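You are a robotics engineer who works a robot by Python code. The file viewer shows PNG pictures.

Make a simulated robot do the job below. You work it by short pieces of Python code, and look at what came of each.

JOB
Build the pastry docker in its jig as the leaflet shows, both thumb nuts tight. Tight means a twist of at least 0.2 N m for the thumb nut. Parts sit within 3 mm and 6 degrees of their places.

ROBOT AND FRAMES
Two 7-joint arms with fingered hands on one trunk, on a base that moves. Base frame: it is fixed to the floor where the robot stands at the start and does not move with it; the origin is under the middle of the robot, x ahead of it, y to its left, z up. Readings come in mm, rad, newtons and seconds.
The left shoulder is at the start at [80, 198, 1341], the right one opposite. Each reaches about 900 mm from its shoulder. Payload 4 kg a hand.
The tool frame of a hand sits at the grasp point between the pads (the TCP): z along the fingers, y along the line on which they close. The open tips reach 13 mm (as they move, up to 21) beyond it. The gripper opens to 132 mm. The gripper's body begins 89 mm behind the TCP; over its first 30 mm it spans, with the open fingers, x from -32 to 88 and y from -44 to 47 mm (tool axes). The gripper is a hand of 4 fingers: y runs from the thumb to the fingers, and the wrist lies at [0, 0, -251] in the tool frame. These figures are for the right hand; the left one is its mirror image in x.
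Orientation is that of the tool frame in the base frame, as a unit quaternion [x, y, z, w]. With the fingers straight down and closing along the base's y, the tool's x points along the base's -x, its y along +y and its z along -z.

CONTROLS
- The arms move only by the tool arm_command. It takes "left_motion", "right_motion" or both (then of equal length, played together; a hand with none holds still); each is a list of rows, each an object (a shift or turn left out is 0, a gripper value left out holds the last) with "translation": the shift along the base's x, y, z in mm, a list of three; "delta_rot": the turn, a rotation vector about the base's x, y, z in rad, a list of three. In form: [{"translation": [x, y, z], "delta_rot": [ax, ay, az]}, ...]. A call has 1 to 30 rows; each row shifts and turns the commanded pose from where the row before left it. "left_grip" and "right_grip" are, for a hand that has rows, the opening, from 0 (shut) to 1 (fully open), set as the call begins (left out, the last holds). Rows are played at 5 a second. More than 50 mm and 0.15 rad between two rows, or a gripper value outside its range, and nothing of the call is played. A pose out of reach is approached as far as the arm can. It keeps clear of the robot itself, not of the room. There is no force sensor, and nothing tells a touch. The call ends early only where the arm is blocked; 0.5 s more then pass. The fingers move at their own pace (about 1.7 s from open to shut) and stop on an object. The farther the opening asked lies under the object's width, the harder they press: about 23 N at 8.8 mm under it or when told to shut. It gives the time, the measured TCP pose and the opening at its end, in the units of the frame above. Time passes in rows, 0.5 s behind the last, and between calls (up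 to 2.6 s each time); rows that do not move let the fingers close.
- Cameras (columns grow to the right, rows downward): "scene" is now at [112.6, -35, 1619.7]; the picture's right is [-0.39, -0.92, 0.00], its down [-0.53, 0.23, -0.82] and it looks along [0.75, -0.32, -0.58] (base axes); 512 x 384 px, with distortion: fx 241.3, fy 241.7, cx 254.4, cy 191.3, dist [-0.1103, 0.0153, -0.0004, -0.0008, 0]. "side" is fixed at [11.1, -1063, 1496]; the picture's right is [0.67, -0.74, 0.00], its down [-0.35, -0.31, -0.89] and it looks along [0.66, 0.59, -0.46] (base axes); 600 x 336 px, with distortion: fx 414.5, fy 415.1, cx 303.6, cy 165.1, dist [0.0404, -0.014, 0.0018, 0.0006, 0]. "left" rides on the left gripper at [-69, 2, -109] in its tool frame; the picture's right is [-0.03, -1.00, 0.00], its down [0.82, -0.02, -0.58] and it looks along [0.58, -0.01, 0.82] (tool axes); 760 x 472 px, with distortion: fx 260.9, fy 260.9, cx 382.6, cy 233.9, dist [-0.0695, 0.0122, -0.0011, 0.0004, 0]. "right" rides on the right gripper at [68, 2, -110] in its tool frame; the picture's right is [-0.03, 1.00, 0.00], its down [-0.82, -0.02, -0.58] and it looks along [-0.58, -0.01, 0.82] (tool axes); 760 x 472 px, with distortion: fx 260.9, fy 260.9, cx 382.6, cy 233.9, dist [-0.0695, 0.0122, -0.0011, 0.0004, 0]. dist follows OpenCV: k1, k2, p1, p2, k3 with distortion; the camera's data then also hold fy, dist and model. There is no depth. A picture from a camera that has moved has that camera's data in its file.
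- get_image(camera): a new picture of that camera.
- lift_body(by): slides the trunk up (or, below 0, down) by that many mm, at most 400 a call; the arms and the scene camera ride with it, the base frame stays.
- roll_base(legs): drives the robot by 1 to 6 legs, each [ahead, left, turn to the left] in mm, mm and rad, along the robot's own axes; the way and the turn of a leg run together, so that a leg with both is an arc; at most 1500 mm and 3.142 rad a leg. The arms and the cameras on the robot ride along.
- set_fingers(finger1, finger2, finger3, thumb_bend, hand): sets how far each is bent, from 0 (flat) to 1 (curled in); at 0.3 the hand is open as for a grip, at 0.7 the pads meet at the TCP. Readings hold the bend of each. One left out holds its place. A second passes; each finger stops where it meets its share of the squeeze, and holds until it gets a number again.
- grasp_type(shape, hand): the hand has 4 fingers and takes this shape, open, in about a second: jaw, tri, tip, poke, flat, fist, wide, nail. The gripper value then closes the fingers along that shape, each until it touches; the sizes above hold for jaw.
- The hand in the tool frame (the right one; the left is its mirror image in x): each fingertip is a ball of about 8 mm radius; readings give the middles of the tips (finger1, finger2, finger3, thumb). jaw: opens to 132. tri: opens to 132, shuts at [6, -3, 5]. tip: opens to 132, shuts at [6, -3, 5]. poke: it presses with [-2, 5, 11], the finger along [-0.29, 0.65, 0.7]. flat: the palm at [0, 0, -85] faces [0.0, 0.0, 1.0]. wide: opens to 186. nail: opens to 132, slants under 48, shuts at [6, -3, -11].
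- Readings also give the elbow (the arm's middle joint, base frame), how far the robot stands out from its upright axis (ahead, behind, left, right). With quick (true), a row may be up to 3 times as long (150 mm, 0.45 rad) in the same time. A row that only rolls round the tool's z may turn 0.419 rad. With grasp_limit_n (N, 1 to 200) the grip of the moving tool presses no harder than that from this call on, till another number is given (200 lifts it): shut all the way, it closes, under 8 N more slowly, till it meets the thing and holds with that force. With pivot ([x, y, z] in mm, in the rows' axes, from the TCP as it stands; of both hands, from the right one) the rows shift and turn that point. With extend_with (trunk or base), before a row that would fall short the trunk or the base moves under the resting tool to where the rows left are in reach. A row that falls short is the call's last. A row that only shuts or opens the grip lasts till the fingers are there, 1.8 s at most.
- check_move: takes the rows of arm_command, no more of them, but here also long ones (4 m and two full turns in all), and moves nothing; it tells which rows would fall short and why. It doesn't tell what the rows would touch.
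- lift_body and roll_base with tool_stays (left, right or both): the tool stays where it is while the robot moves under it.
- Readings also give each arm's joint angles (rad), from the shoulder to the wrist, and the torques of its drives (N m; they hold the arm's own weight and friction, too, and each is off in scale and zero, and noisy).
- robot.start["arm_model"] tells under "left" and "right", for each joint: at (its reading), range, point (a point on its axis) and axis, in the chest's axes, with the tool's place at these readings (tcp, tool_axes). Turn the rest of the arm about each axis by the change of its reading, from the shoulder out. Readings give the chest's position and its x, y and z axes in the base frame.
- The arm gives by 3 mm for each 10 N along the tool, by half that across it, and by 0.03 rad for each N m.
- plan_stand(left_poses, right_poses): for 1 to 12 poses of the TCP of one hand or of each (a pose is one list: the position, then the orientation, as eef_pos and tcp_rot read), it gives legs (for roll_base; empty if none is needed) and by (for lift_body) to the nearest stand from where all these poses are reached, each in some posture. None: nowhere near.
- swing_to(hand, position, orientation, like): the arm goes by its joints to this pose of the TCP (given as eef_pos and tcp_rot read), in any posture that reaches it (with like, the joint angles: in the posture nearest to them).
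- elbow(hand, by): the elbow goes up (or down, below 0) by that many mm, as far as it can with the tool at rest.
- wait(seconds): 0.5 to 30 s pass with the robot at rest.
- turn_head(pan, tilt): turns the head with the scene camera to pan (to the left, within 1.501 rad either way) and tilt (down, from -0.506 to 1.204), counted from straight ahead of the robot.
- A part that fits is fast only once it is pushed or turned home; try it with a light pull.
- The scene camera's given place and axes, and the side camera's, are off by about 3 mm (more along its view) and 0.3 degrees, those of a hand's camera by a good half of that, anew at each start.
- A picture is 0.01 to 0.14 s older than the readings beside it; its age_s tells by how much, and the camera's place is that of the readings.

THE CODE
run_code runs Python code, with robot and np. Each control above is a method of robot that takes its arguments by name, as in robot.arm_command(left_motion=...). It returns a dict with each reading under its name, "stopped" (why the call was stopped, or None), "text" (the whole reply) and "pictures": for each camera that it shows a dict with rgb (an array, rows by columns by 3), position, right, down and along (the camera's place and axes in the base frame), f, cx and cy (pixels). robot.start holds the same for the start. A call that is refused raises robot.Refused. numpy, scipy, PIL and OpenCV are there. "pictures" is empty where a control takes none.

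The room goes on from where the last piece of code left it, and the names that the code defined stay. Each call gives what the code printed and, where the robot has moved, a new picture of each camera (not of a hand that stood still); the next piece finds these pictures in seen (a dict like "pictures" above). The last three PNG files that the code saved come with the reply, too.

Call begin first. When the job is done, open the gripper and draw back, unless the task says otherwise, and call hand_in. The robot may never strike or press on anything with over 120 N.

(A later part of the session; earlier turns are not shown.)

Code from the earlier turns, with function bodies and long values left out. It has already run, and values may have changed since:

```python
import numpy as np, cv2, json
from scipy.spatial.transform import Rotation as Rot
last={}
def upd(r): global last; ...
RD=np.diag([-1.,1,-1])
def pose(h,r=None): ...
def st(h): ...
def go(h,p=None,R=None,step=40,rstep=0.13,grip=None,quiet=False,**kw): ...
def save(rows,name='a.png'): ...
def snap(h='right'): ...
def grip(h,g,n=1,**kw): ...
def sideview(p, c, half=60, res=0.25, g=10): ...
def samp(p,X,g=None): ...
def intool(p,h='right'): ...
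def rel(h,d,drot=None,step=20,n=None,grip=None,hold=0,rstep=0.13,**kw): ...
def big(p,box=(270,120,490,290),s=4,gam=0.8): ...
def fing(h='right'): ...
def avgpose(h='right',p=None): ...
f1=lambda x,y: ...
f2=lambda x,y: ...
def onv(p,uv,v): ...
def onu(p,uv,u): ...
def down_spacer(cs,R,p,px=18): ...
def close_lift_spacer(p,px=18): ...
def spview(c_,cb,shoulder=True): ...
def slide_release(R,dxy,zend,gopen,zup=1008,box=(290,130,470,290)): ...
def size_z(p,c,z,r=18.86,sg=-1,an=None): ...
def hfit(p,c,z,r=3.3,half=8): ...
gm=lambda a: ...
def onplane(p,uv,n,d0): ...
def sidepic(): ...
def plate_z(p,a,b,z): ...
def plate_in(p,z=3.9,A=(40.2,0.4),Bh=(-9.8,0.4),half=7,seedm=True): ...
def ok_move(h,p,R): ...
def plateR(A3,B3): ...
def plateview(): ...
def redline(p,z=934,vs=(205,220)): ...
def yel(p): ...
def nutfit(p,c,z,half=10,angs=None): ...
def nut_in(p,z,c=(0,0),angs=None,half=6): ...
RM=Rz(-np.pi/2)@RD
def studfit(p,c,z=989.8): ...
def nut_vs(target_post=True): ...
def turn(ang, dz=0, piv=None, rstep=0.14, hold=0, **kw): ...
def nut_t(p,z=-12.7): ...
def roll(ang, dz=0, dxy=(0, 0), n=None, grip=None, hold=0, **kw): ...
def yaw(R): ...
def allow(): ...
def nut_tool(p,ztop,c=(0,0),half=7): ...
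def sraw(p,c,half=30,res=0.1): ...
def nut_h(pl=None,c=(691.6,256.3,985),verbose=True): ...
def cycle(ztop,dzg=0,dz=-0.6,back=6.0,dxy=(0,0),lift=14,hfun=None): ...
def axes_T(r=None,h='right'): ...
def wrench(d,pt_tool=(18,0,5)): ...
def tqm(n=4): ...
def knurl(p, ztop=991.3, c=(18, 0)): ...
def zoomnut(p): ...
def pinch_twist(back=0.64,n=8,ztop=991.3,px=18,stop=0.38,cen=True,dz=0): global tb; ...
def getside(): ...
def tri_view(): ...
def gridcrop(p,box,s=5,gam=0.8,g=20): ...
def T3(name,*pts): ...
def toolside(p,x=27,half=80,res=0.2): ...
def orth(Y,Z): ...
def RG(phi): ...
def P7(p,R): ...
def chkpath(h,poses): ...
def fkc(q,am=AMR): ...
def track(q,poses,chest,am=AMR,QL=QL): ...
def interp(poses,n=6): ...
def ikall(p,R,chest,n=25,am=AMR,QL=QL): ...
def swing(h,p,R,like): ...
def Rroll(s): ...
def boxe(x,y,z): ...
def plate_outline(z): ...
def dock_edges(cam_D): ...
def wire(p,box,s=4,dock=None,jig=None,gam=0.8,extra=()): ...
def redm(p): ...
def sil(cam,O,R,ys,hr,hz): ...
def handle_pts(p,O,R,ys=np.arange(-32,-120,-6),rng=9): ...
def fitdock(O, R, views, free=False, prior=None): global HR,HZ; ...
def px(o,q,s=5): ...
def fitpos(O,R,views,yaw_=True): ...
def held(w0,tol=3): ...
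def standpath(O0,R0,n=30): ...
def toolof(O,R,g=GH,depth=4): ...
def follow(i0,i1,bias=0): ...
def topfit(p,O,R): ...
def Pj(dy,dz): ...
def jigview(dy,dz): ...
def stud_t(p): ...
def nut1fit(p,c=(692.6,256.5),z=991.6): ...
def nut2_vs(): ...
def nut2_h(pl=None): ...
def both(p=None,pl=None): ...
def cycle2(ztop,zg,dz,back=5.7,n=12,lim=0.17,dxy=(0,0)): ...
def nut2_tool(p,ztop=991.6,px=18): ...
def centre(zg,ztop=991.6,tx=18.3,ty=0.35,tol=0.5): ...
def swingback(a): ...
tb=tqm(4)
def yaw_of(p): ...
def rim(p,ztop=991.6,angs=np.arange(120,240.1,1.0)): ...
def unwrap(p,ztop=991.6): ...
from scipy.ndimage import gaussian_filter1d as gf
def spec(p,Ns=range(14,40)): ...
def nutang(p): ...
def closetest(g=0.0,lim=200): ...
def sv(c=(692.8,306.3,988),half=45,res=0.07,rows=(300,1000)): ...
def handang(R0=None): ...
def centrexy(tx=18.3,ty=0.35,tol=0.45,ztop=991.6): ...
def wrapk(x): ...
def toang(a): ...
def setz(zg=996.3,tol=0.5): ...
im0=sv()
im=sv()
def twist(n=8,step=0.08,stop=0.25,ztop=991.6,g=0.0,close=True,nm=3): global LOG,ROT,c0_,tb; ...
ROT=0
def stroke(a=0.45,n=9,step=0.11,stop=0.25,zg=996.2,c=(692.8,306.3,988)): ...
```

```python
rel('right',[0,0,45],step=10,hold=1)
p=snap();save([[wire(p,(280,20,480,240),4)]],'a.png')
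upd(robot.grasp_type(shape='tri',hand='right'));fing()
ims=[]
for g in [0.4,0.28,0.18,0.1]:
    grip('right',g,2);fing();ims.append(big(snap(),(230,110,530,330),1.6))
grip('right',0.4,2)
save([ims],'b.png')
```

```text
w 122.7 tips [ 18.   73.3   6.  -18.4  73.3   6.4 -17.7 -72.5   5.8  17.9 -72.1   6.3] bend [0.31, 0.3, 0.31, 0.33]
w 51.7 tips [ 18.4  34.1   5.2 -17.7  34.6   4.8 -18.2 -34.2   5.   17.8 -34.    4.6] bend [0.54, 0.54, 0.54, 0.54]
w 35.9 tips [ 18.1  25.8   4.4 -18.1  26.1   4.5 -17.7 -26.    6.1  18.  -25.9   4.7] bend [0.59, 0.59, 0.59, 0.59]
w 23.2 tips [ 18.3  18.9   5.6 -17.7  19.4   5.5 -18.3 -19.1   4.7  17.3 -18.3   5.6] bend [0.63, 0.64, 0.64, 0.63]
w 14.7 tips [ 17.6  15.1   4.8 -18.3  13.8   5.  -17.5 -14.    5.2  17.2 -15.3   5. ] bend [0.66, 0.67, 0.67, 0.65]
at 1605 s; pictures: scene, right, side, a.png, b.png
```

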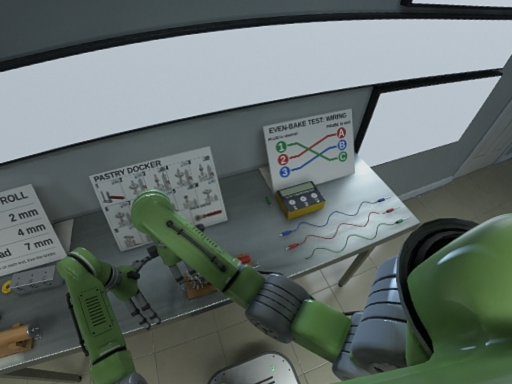

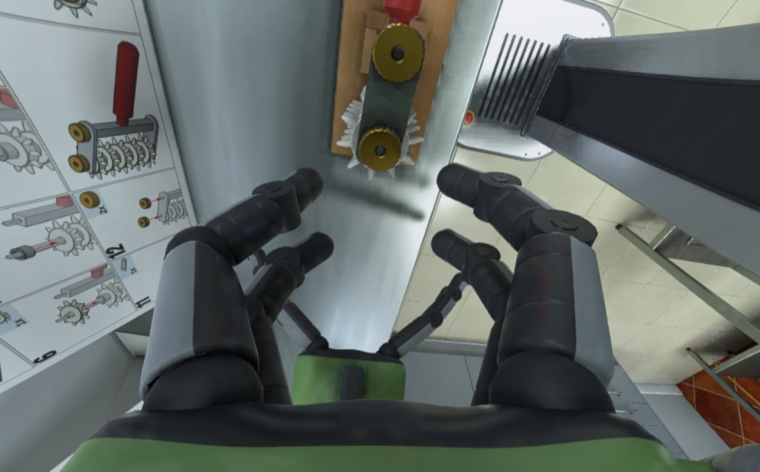

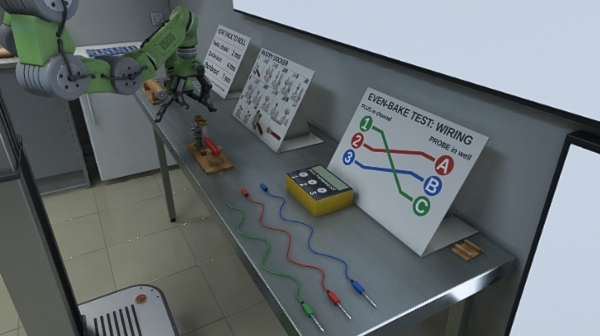

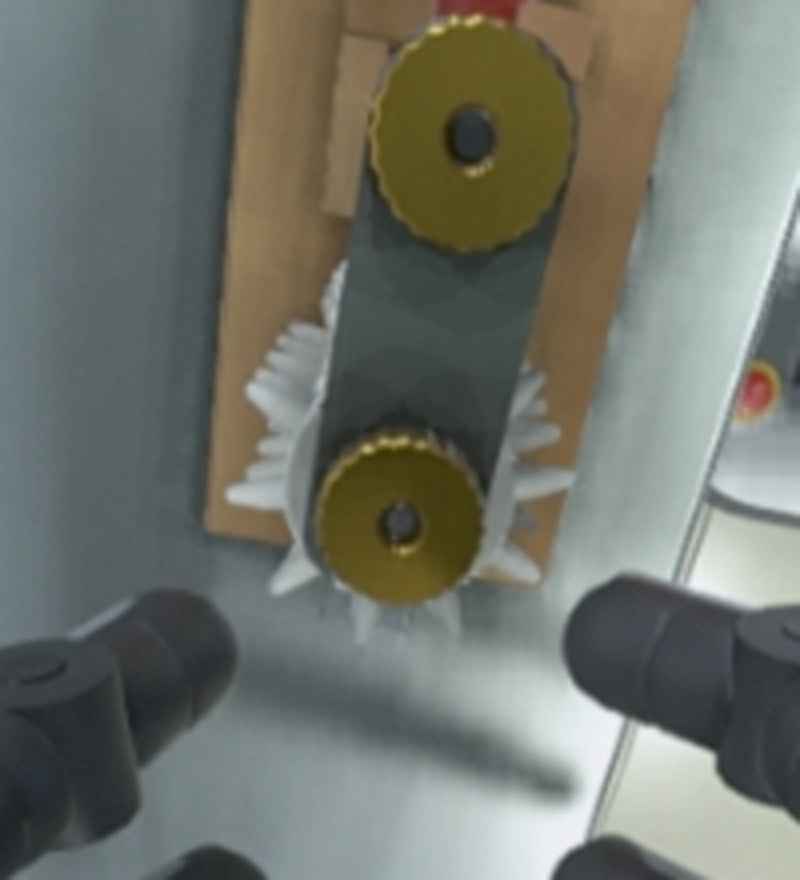

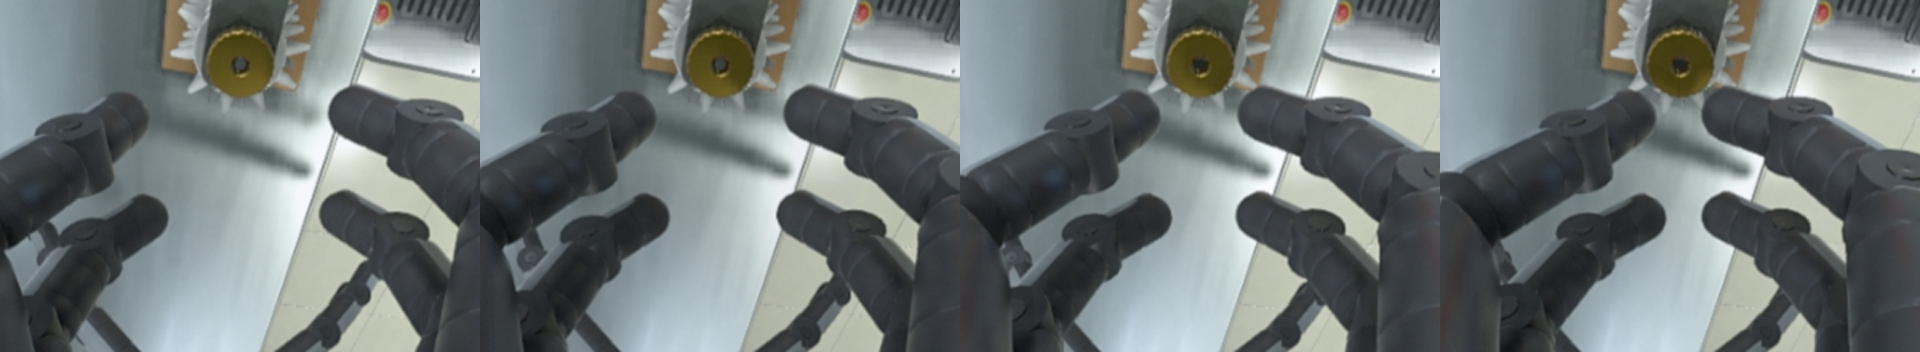

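```python
upd(robot.grasp_type(shape='tip',hand='right'));grip('right',0.28,2);fing()
def delta(p): return float(np.angle(spec(p,[24])[24])/24)
def vgap(p):
    # visual gap between the two pads over the nut, mm
    q=intool(p);zt=avgpose('right',p)[0][2]-991.6;g=yel(p);ys=np.arange(-14,14.01,0.05);best=[]
    for x in np.arange(15.5,21,0.5):
        s=samp(q,np.stack([x+0*ys,ys,zt+0*ys],-1)[None],g)[0];s=gf(s.astype(float),5);gr=np.gradient(s)
        L=ys<-5.5;R=ys>5.5;best.append((ys[L][gr[L].argmax()],ys[R][gr[R].argmin()]))
    b=np.array(best);return round(float(b[:,0].max()),1),round(float(b[:,1].min()),1)
print([vgap(x) for x in LOG[:3]],[round(delta(x),3) for x in LOG[:3]])
toang(-0.145)
p=snap();print(nut2_tool(p)[:2],p['tp'])
rel('right',[0,0,-35],step=10,hold=1);centrexy(tol=0.8)
rel('right',[0,0,-8],step=4,hold=1);setz(996.2);centrexy(tol=0.5)
p=snap();print('delta',delta(p),'hand',handang(),nutang(p));save([[both(p)]],'b.png')
```

```text
w 36.6 tips [ 17.4  26.1   5.5 -17.   26.4   4.8 -17.7 -25.7   4.3  18.9 -26.3   4.8] bend [0.59, 0.59, 0.59, 0.59]
[(-11.9, 12.1), (-10.0, 10.0), (-10.1, 10.2)] [0.038, 0.015, 0.084]
(array([18.43, -0.45]), array([19.04, -0.17])) [ 696.27  324.29 1040.9 ]
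  centre [18.   0.2] z 1005.7 1006.0 r 12.38
  z 995.5
  centre [18.7  0.1] z 996.4 997.3 r 12.43
delta -0.00641094571958141 hand -0.14604615356641815 (0.15039022542357727, 0.0595549330446537)
at 1614 s; pictures: scene, right, side, b.png
```

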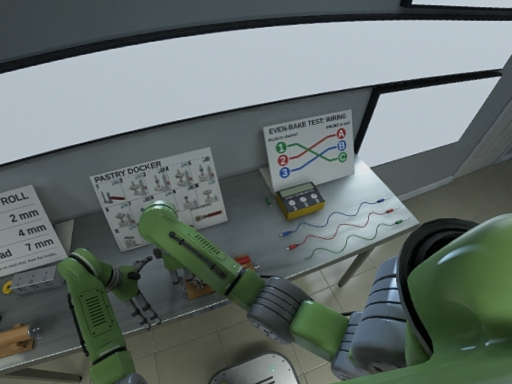

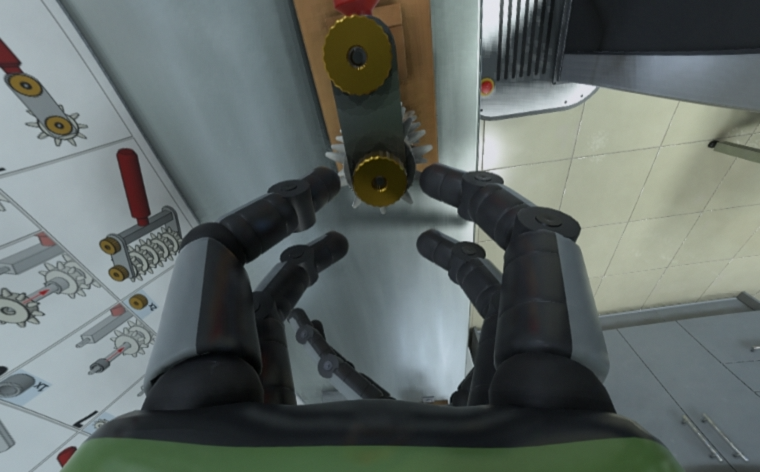

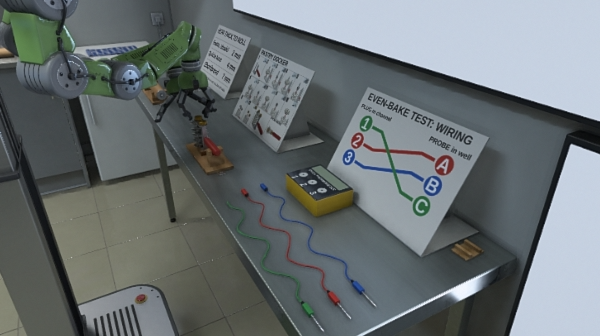

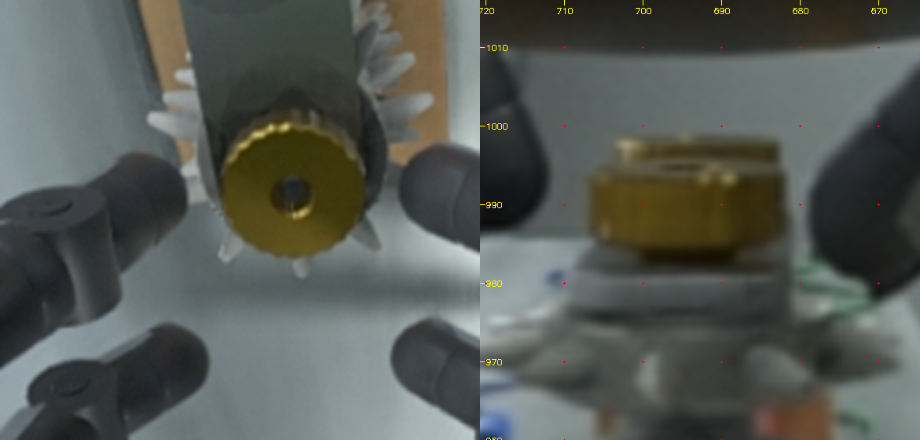

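```python
rel('right',[0,0,-1.2],step=3,hold=1);centrexy(tol=0.5)
def probe(gs=(0.14,0.0),lim=200,reopen=True):
    global tb
    tb=tqm(4);ims=[];p=snap();c0=rim(p)[2];print('open c',c0.round(1),'delta',round(delta(p),3),'z',p['tp'][2].round(1),avgpose('right',p)[0][2].round(1))
    for g in gs:
        grip('right',g,2,grasp_limit_n=lim);d=tqm(3)-tb;p=snap();F=np.array(last['right_fingertips']);c=rim(p)[2]
        print('g',g,'gap',(F[0,1]-F[3,1]).round(1),'free',(F[1,1]-F[2,1]).round(1),'vgap',vgap(p),'c',c.round(1),'F,M',wrench(d).round(2),'delta',round(delta(p),3));ims.append(zoomnut(p))
        if np.linalg.norm(c-c0)>1.8: print('pushed');reopen=True;break
    if reopen: grip('right',0.28,2,grasp_limit_n=200)
    return ims
ims=probe();save([ims],'a.png')
```

```text
centre [18.7 -0.2] z 995.3 995.3 r 12.38
  centre [17.6  0.2] z 995.6 996.3 r 12.3
  centre [17.5  0.1] z 995.8 996.5 r 12.3
  centre [19.1 -0. ] z 994.7 994.2 r 12.41
open c [19.   0.3] delta -0.0 z 994.3 994.8
g 0.14 gap 34.7 free 21.6 vgap (-10.5, 11.1) c [19.1  0.2] F,M [ 0.08 -0.18  0.05  0.  ] delta 0.007
g 0.0 gap 32.4 free 10.1 vgap (-9.1, 9.7) c [19.   0.3] F,M [-0.33  0.1   1.05  0.03] delta -0.001
at 1624 s; pictures: scene, side, a.png
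```

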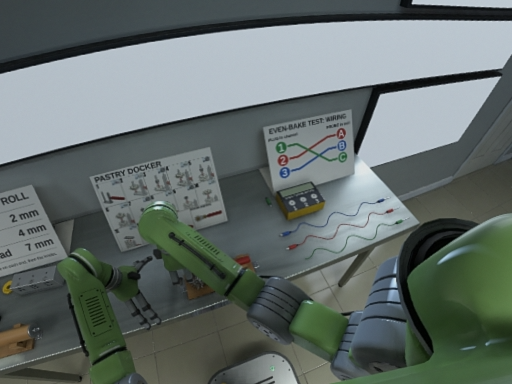

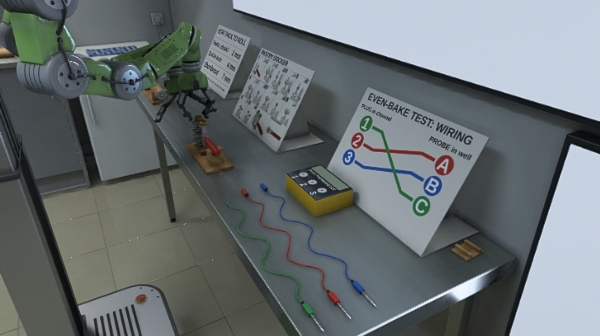

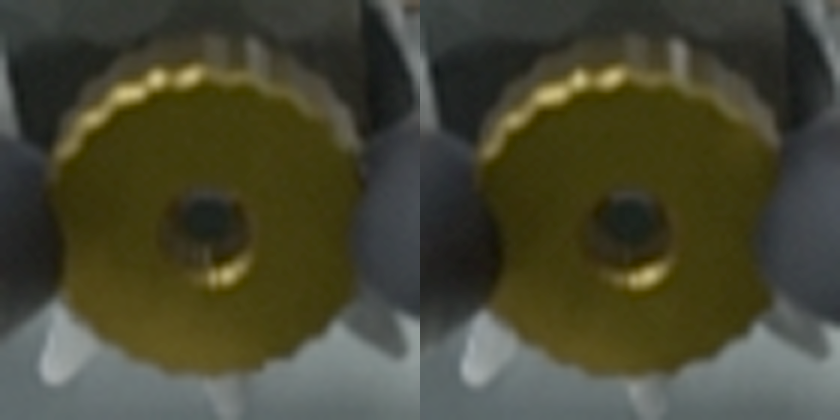

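```python
ims=probe(gs=(0.0,0.0),lim=40)+probe(gs=(0.0,0.0),lim=22);save([ims],'a.png');print(last['text'][:300])
```

```text
open c [19.   0.3] delta -0.009 z 994.3 994.8
g 0.0 gap 33.4 free 10.7 vgap (-9.9, 9.1) c [19.1 -0.5] F,M [ 0.9   0.12  1.02 -0.04] delta -0.005
g 0.0 gap 33.4 free 10.7 vgap (-9.8, 9.0) c [19.1 -0.5] F,M [ 0.58  0.09  1.57 -0.04] delta 0.005
open c [19.2  0.1] delta -0.009 z 994.6 995.1
g 0.0 gap 33.5 free 8.8 vgap (-9.2, 9.6) c [19.2  0. ] F,M [ 0.78  0.26  0.86 -0.01] delta 0.01
g 0.0 gap 33.5 free 8.8 vgap (-9.3, 9.5) c [19.2  0.1] F,M [ 0.02  0.09  2.08 -0.  ] delta -0.004
t: 1638.3
left_eef_pos: [794.4, 214.2, 938.3]
left_tcp_rot: [-0.58, 0.794, -0.108, -0.147]
left_grip_width: 184.0
left_shape: wide
left_bend: [0.02, 0.02, 0.02, 0.0]
left_fingertips: [[-18.3, 102.3, -12.8], [17.6, 101.9, -12.6], [17.7, -101.7, -12.8], [-17.4, -99.7, -13.7]]
left_joint angles: [0.237
at 1638 s; pictures: scene, side, a.png
```

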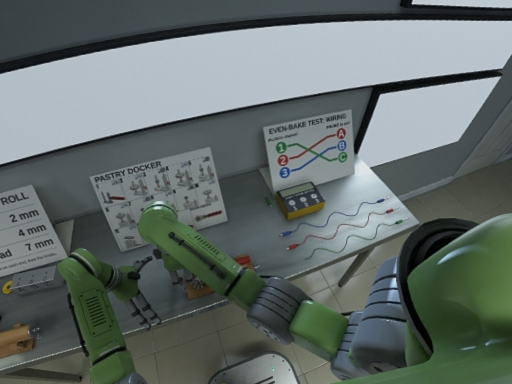

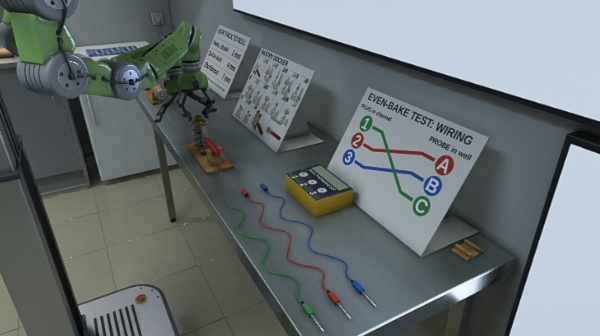

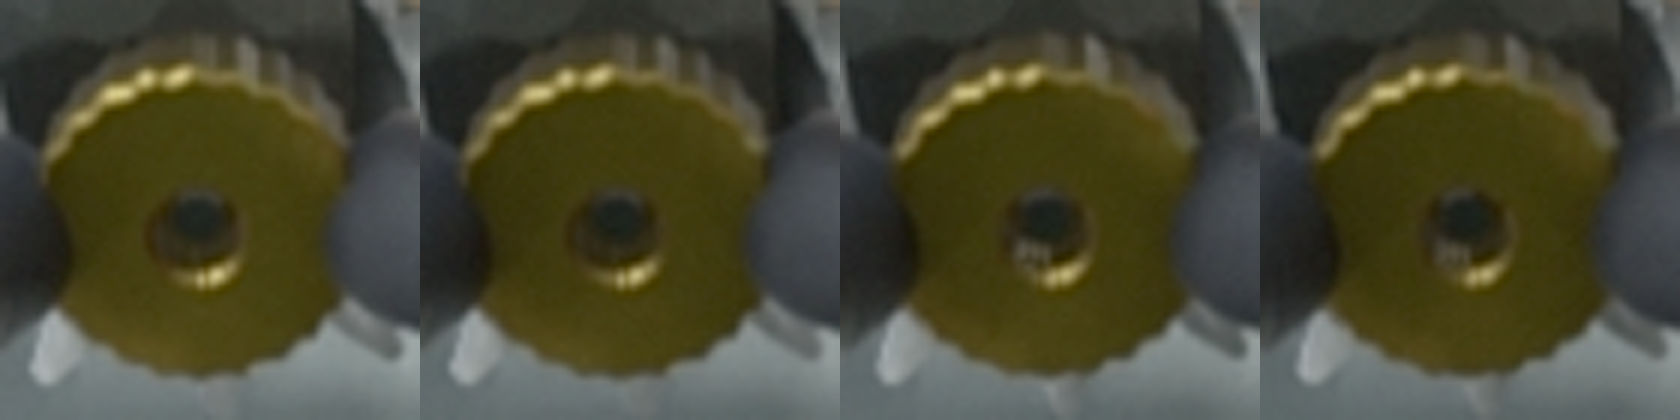

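```python
rel('right',[0,0,35],step=10,hold=1);upd(robot.grasp_type(shape='jaw',hand='right'));grip('right',0.28,2,grasp_limit_n=200)
toang(0.64);rel('right',[0,0,-26],step=10,hold=1);centrexy(tol=0.8);rel('right',[0,0,-7],step=4,hold=1);setz(996.2);centrexy(tol=0.55)
im=sv();ims=probe(gs=(0.0,));print(handang());save([ims],'a.png');save([[im]],'b.png')
```

```text
centre [17.6  1.9] z 1004.8 1004.8 r 12.14
  centre [18.8  0.6] z 1003.9 1003.9 r 12.11
  z 996.3
  centre [19.7  0.7] z 996.4 996.3 r 12.2
  centre [18.   0.1] z 995.6 995.9 r 12.08
open c [18.   0.1] delta -0.003 z 995.9 995.7
g 0.0 gap 32.8 free 8.4 vgap (-9.1, 9.3) c [17.9  0.2] F,M [ 0.57  0.16  0.38 -0.02] delta -0.011
0.6357830526488755
at 1655 s; pictures: scene, right, side, a.png, b.png
```

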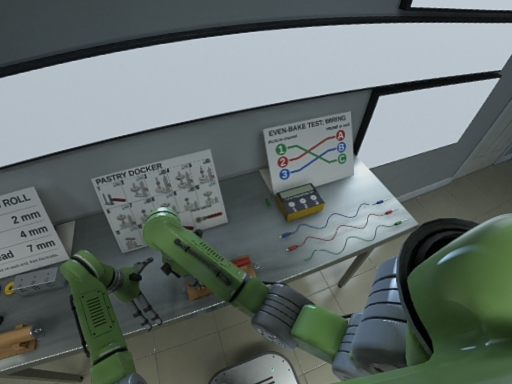

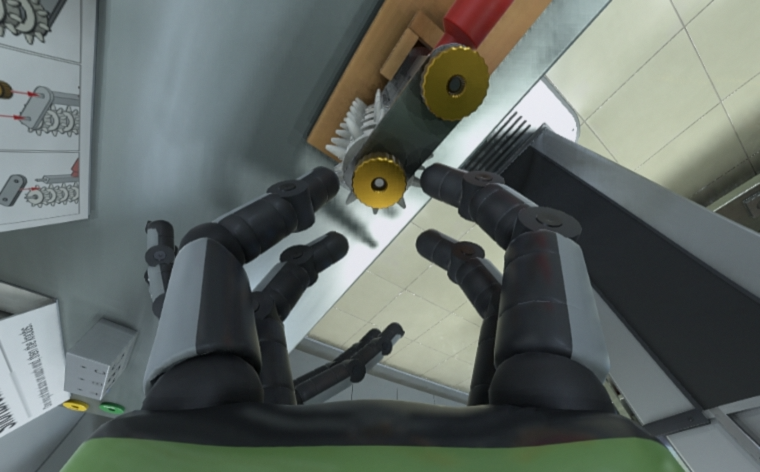

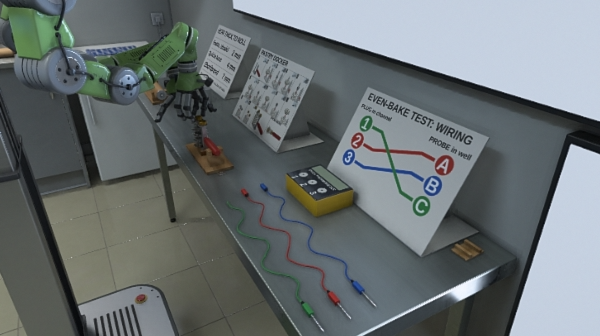

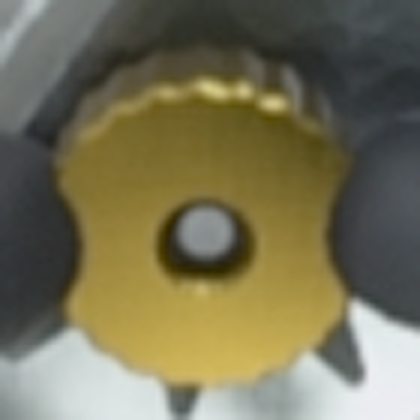

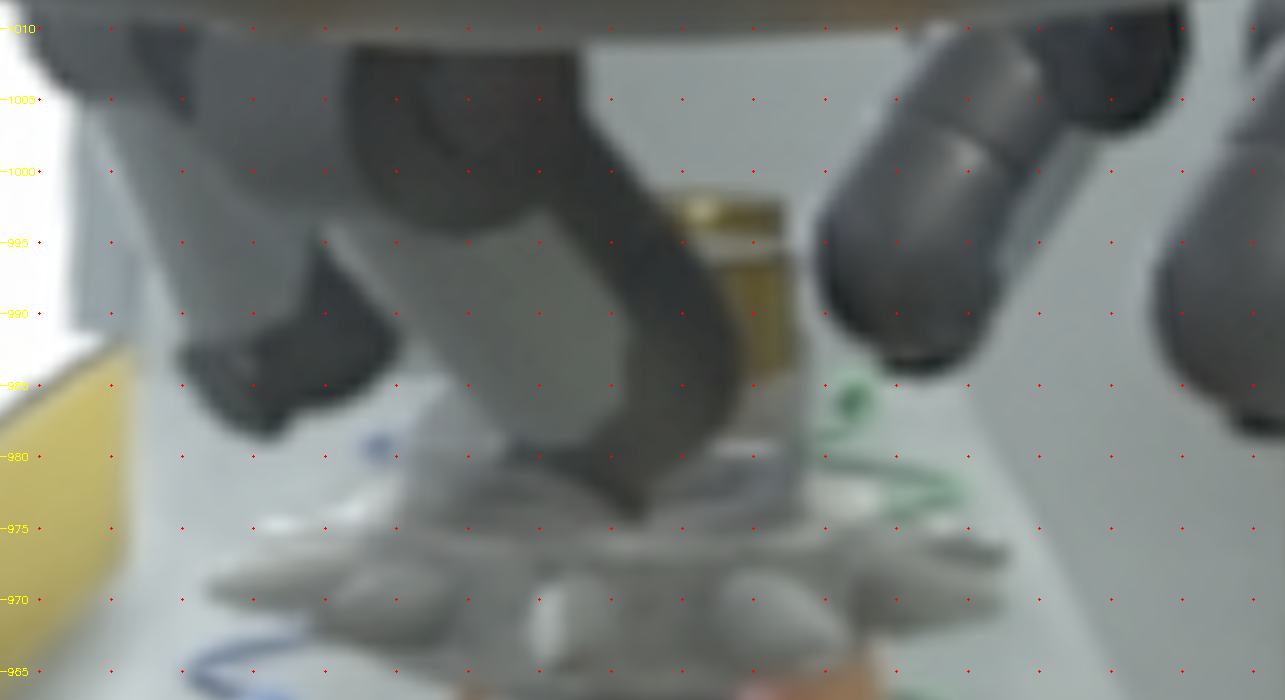

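```python
def twist2(n=12,step=0.06,stop=0.265,dmax=0.27,nm=3,amin=-0.4):
    global tb,LOG,ROT
    cen=lambda p: rim(p)[2]
    tb=tqm(4);grip('right',0.0,2,grasp_limit_n=200)
    w=wrench(tqm(3)-tb);p=snap();LOG=[p];c0=cen(p);dl=delta(p);vg=vgap(p);h0=handang();d0=dl
    print('closed',c0.round(1),w.round(2),'delta',round(dl,3),'vgap',vg);ims=[zoomnut(p)];M=[]
    if vg[1]-vg[0]>19.5 or abs(w[3])>0.07: print('not a good pinch');n=0
    for k in range(n):
        dz=-0.5 if w[2]>2.0 else (0.3 if w[2]<-4 else 0)
        turn(step,dz,(18,0),hold=0)
        p=snap();LOG.append(p);dc=cen(p)-c0;ims.append(zoomnut(p));F=np.array(last['right_fingertips']);gap=F[0,1]-F[3,1]
        dl+=wrapk(delta(p)-dl-step/2)+step/2
        if np.linalg.norm(dc)>2.0 or gap<28.5 or dl>dmax+0.03: print('creeps',dc,gap,dl);break
        w=wrench(tqm(nm)-tb);M.append(w[3])
        print(k,'hand',round(handang(),2),'delta',round(dl,3),'nut',round(ROT+h0-handang()-(dl-d0),3),'F,M',w.round(2),'dc',dc.round(1),'vgap',vgap(p),'z',p['tp'][2].round(1))
        if np.mean(M[-2:])>stop or w[3]>stop+0.025 or np.abs(w[:2]).max()>3.5 or abs(w[2])>8 or handang()<amin or dl>dmax: break
    ROT+=h0-handang()-(dl-d0);pl=snap('left')
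    grip('right',0.28,2);print('open',wrench(tqm(4)-tb).round(2),np.round(nutang(snap()),3),'ROT',round(ROT,3))
    while len(ims)%5: ims.append(np.zeros_like(ims[0]))
    save([[cv2.resize(x,None,fx=0.6,fy=0.6) for x in ims[i:i+5]] for i in range(0,len(ims),5)],'a.png');return pl
ROT=0
pl=twist2()
save([[sideview(pl,(692.8,306.3,988),45,0.12,5)[150:600],sv(res=0.12,rows=(150,600))]],'b.png')
```

```text
closed [18.4  0.6] [-0.75 -0.43  0.69  0.03] delta -0.007 vgap (-8.6, 9.8)
0 hand 0.58 delta 0.039 nut 0.009 F,M [-0.03 -0.92  1.21  0.1 ] dc [-0.6  0.1] vgap (-8.7, 9.7) z 996.0
1 hand 0.52 delta 0.089 nut 0.02 F,M [-0.52 -1.    1.04  0.19] dc [-0.4  0. ] vgap (-8.7, 9.7) z 995.0
2 hand 0.46 delta 0.13 nut 0.038 F,M [-0.29 -0.78  0.91  0.27] dc [-0.5 -0.1] vgap (-8.8, 9.7) z 995.3
3 hand 0.41 delta 0.158 nut 0.059 F,M [-0.8  -1.21  1.2   0.26] dc [-0.6 -0.2] vgap (-9.0, 9.6) z 995.2
open [-0.08  0.06 -0.16  0.03] [0.21 0.06] ROT 0.059
at 1668 s; pictures: scene, right, side, a.png, b.png
```

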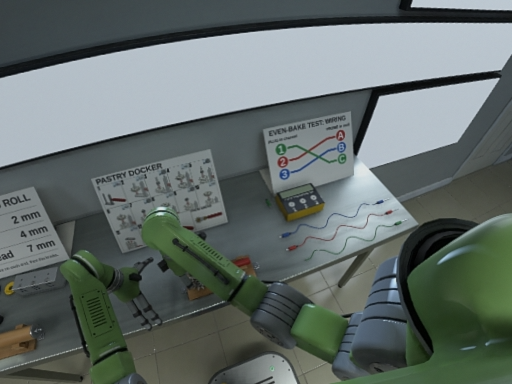

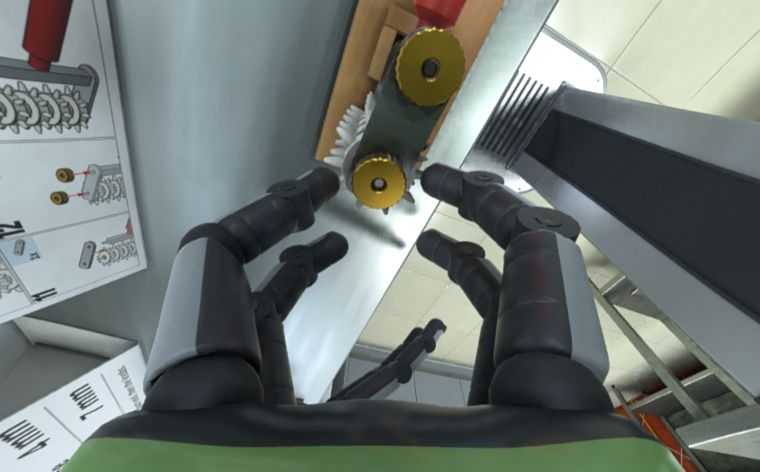

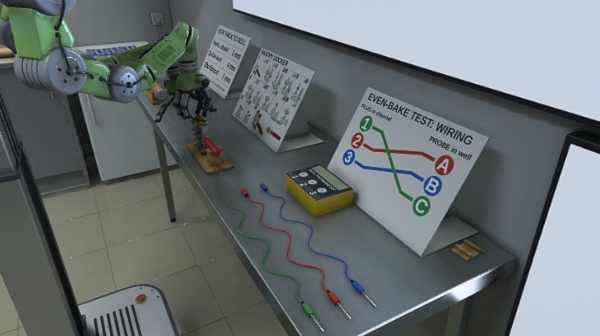

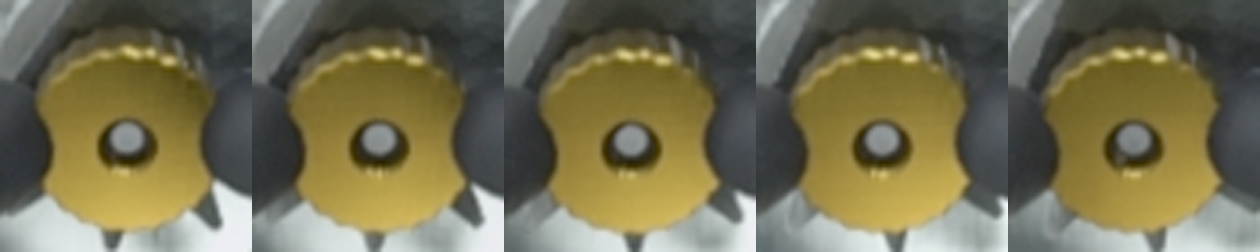

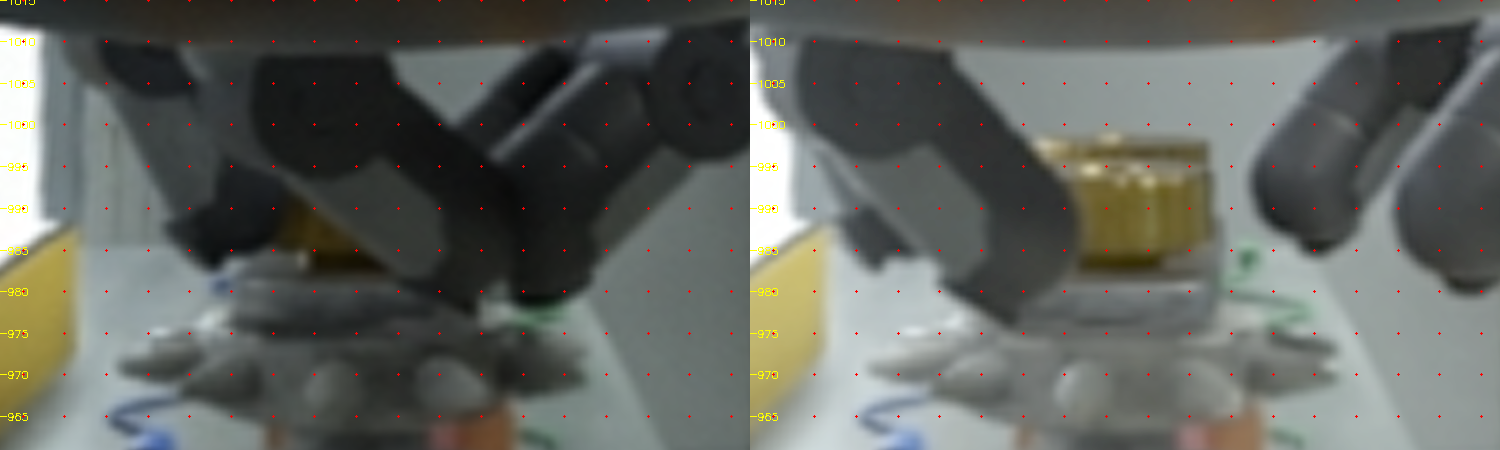

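```python
toang(0.60);setz(996.3);centrexy(tol=0.55);p=snap();print('delta',delta(p))
pl=twist2(n=10,step=0.055,stop=0.30,dmax=0.215,nm=4)
save([[sideview(pl,(692.8,306.3,988),45,0.12,5)[150:600],sv(res=0.12,rows=(150,600))]],'b.png')
```

```text
z 995.6
  centre [17.9 -0.4] z 997.3 997.6 r 12.14
  centre [18.1 -0.1] z 997.4 997.7 r 12.14
delta -0.01932754707363885
closed [17.5 -0.3] [ 0.19  0.35  1.07 -0.01] delta -0.021 vgap (-9.3, 8.5)
0 hand 0.55 delta 0.02 nut 0.068 F,M [0.86 2.01 1.1  0.04] dc [0.5 0.1] vgap (-9.2, 8.5) z 996.8
1 hand 0.49 delta 0.072 nut 0.076 F,M [-0.26  0.77  1.77  0.14] dc [0.3 0.1] vgap (-9.2, 8.5) z 996.8
2 hand 0.44 delta 0.12 nut 0.077 F,M [-0.63  0.22  1.78  0.19] dc [-0. -0.] vgap (-9.4, 8.5) z 996.8
3 hand 0.38 delta 0.164 nut 0.089 F,M [-0.25 -0.25  1.6   0.28] dc [-0.5 -0.1] vgap (-9.4, 8.5) z 997.5
4 hand 0.33 delta 0.175 nut 0.127 F,M [-0.42 -0.16  1.48  0.27] dc [ 0.3 -0.1] vgap (-9.4, 8.4) z 996.5
5 hand 0.28 delta 0.156 nut 0.203 F,M [-0.51  0.15  1.89  0.29] dc [ 0.7 -0. ] vgap (-9.4, 8.4) z 996.9
6 hand 0.22 delta 0.163 nut 0.248 F,M [ 0.01 -0.13  1.28  0.24] dc [ 0.3 -0.1] vgap (-9.5, 8.5) z 997.4
7 hand 0.17 delta 0.183 nut 0.285 F,M [-0.41 -0.43  1.76  0.27] dc [ 0.7 -0.1] vgap (-9.5, 8.1) z 997.8
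8 hand 0.11 delta 0.186 nut 0.334 F,M [-0.5  -0.73  2.02  0.28] dc [ 0.1 -0.1] vgap (-9.5, 8.4) z 996.5
9 hand 0.05 delta 0.207 nut 0.375 F,M [-0.29 -0.15 -0.24  0.3 ] dc [ 0.3 -0.1] vgap (-9.5, 8.4) z 996.5
open [ 0.39  0.23  0.32 -0.02] [0.25 0.06] ROT 0.375
at 1701 s; pictures: scene, right, side, a.png, b.png
```

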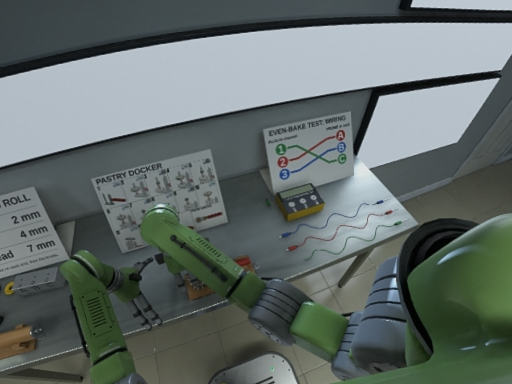

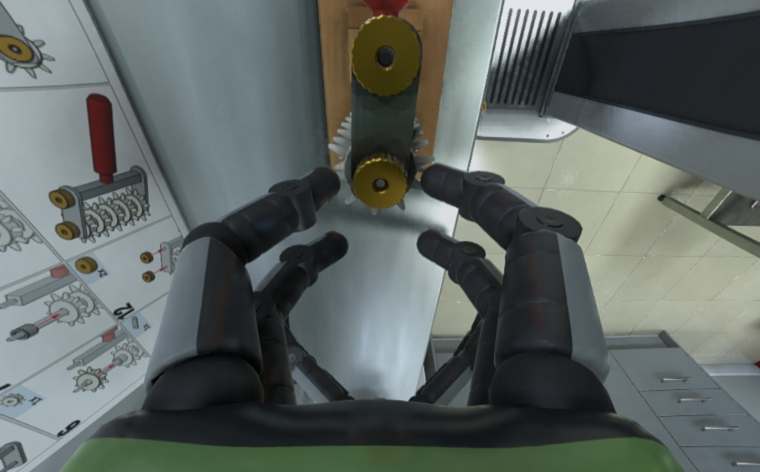

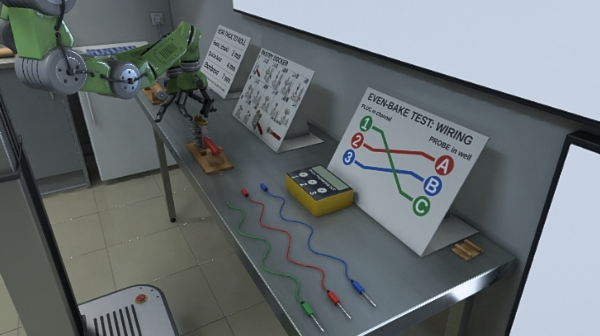

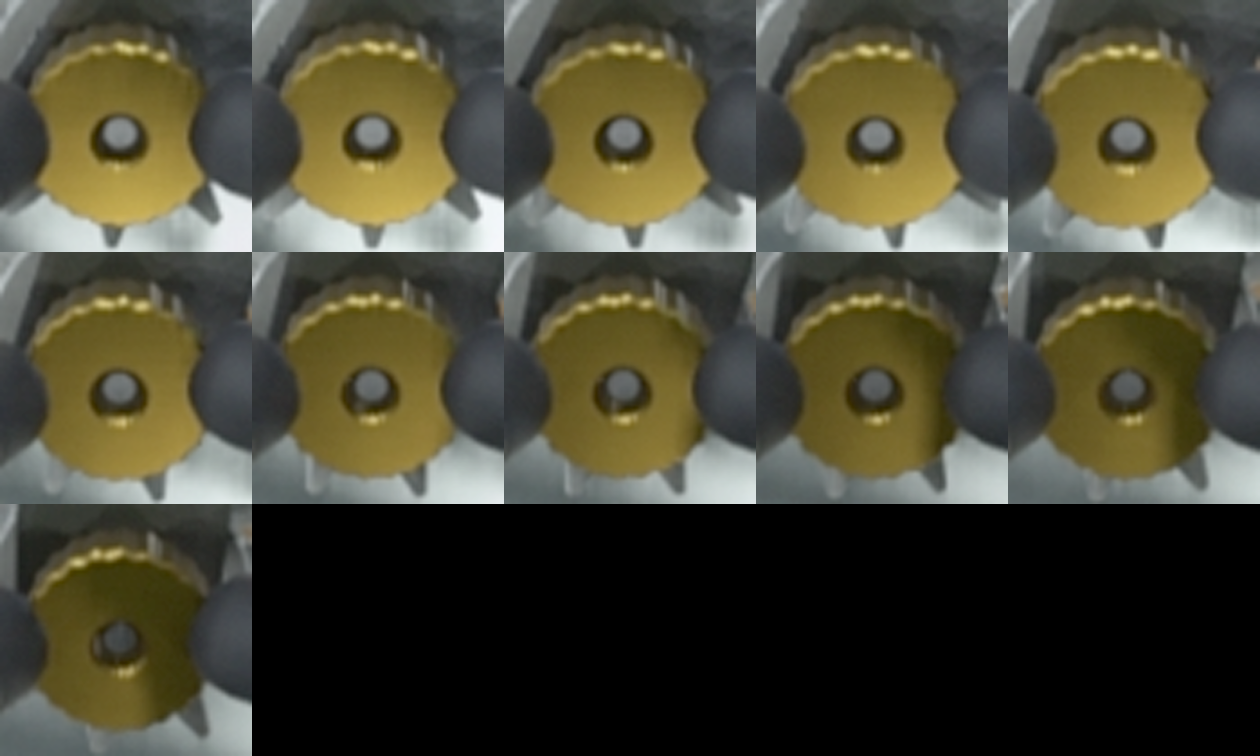

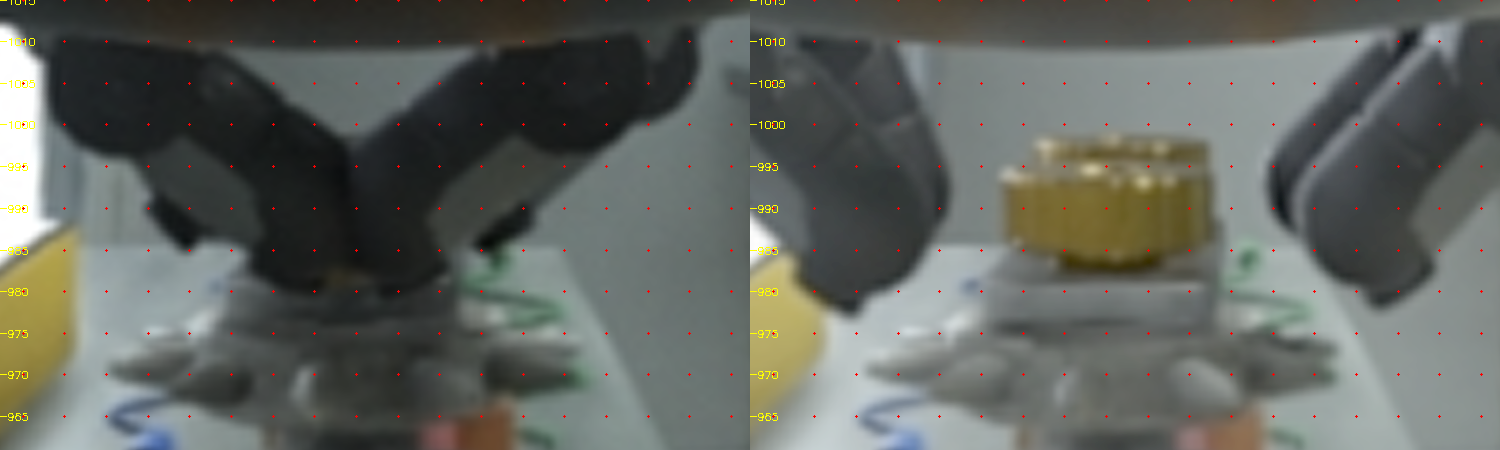

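```python
rel('right',[0,0,60],step=10,hold=1);st('right')
print([j['range'] for j in robot.start['arm_model']['right']['joints']] if 'joints' in robot.start['arm_model']['right'] else robot.start['arm_model']['right'])
tp,tR=pose('right');Rz=lambda a:Rot.from_rotvec([0,0,a]).as_matrix()
print(RM,RD)
chkpath('right',[((693,281,1056),RD),((692.6,238.3,1056),RM)]);None
```

```text
right T [ 693.42  323.36 1057.2 ] z [-0.  0. -1.] y [-1.   -0.04  0.  ] w 36.1 q [-0.641, -0.113, 1.292, 0.775, 1.035, -2.559, -1.522] chest 1424.9
{'at': [0.12008, -0.75939, 1.55003, 1.2699, 1.84708, 2.86007, 0.15621], 'range': [[-1.8675, 1.8675], [-1.15192, 2.16421], [-0.45379, 1.65806], [0.03491, 2.56563], [-2.86234, 2.86234], [-2.86234, 2.86234], [-3.00197, 3.00197]], 'point': [[78.4, -197.2, 100.3], [78.5, -197.2, 0.3], [-36.1, -183.4, -121.7], [107.6, -200.8, -214.0], [210.0, -213.1, -199.8], [391.7, -235.0, -102.0], [391.8, -235.0, -172.0]], 'axis': [[0.0011, -0.0002, -1.0], [-0.1198, -0.9928, 0.0001], [-0.1198, -0.9928, 0.0001], [-0.1198, -0.9928, 0.0001], [0.8756, -0.1056, 0.4714], [0.8561, 0.1345, -0.499], [0.0014, -0.0002, -1.0]], 'slides': [False, False, False, False, False, False, False], 'tcp': [392.0, -235.1, -353.3], 'tool_axes': [[-1.0, 0.0001, -0.0014], [0.0001, 1.0, -0.0002], [0.0014, -0.0002, -1.0]]}
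[[-0.  1.  0.]
 [ 1.  0.  0.]
 [ 0.  0. -1.]] [[-1.  0.  0.]
 [ 0.  1.  0.]
 [ 0.  0. -1.]]
14 every row is in reach
right fingertips at the last pose, as now bent (base frame): [[764.0, 24.0, 1051.0], [753.0, -10.0, 1051.0], [702.0, 6.0, 1051.0], [713.0, 40.0, 1050.0]]
at 1702 s; pictures: scene, right, side
```

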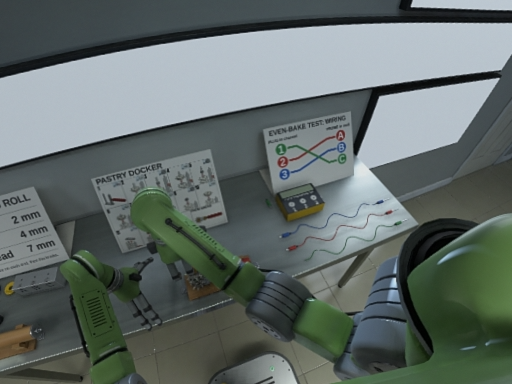

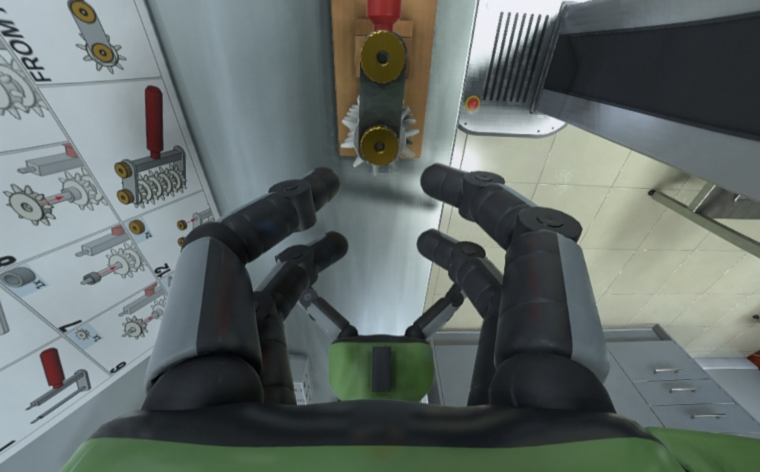

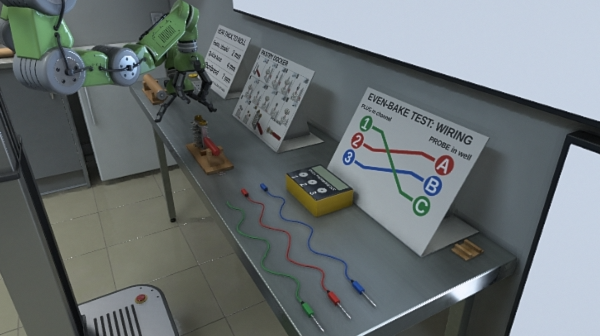

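```python
go('right',(693,281,1056),RD);go('right',(692.6,238.3,1056),RM);go('right',(692.6,238.3,1021),RM,step=12)
grip('right',0.28,2);p=snap();print(nut2_tool(p)[:4],handang(),delta(p),nut1fit(p))
save([[both(p)]],'b.png')
```

```text
right T [ 692.62  280.87 1055.2 ] z [-0. -0. -1.] y [ 0.  1. -0.] w 36.1 q [-0.564, -0.29, 1.552, 0.635, 0.937, -2.44, -0.075] chest 1421.5
right T [ 693.25  238.52 1057.5 ] z [-0. -0. -1.] y [ 1.  0. -0.] w 36.1 q [-0.475, -0.419, 1.682, 0.651, 0.96, -2.473, 1.426] chest 1409.1
right T [ 693.23  238.93 1021.6 ] z [-0.   -0.01 -1.  ] y [ 1.    0.01 -0.  ] w 36.1 q [-0.475, -0.412, 1.557, 0.717, 0.888, -2.375, 1.353] chest 1408.8
(array([16.85,  0.41]), array([17.21,  0.55]), np.float64(13.05), array([ 693.17,  239.56, 1021.93])) 0.005420012703094557 0.07068870478209886 (array([693.54, 256.78]), np.float64(12.68), 0.06)
at 1710 s; pictures: scene, right, side, b.png
```

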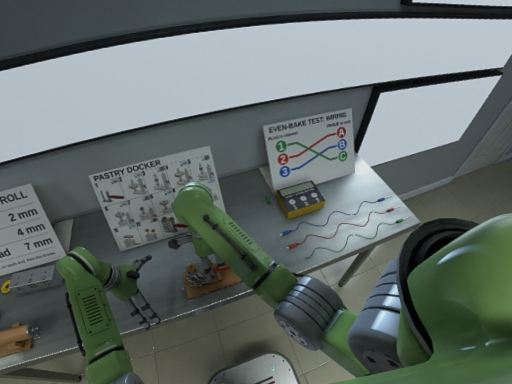

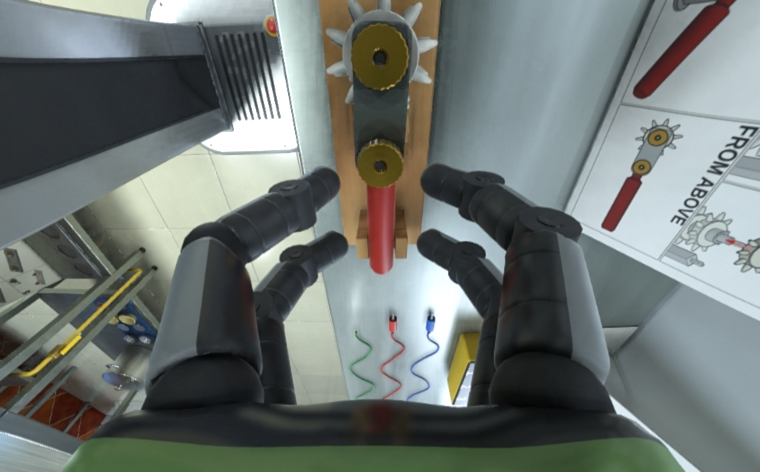

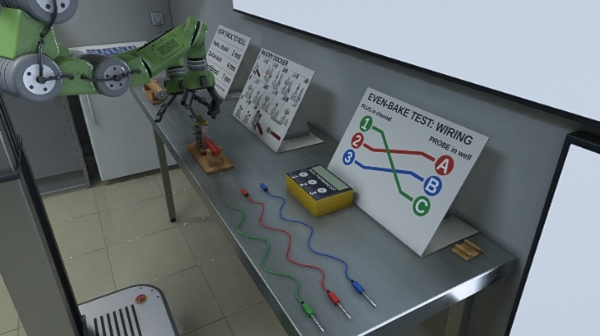

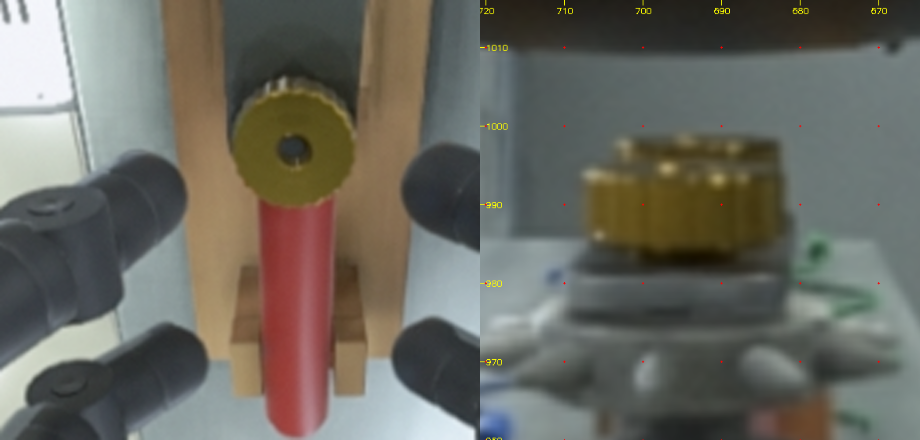

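```python
centrexy(tol=0.8);rel('right',[0,0,-17],step=6,hold=1);centrexy(tol=0.8)
toang(0.337);rel('right',[0,0,-7],step=4,hold=1);setz(996.5);centrexy(tol=0.55)
for k in range(3):
    p=snap();print('delta',round(delta(p),3),'amp',round(abs(spec(p,[24])[24]),3),'hand',round(handang(),3),rim(p)[2].round(1))
C1=(693,256.5,988)
save([[unwrap(p)]],'a.png');save([[sv(C1)]],'b.png')
```

```text
centre [16.9  0.6] z 1021.9 1021.8 r 12.82
  centre [18.5 -0.3] z 1021.2 1022.2 r 12.54
  centre [18.2  1. ] z 1003.2 1003.9 r 10.77
  z 996.9
  centre [18.2  1.1] z 996.9 997.0 r 11.97
  centre [18.8  0.7] z 997.0 997.1 r 12.69
delta 0.062 amp 0.081 hand 0.337 [18.5  0.4]
delta 0.056 amp 0.069 hand 0.337 [18.5  0.6]
delta 0.061 amp 0.078 hand 0.337 [18.5  0.5]
at 1714 s; pictures: scene, right, side, a.png, b.png
```

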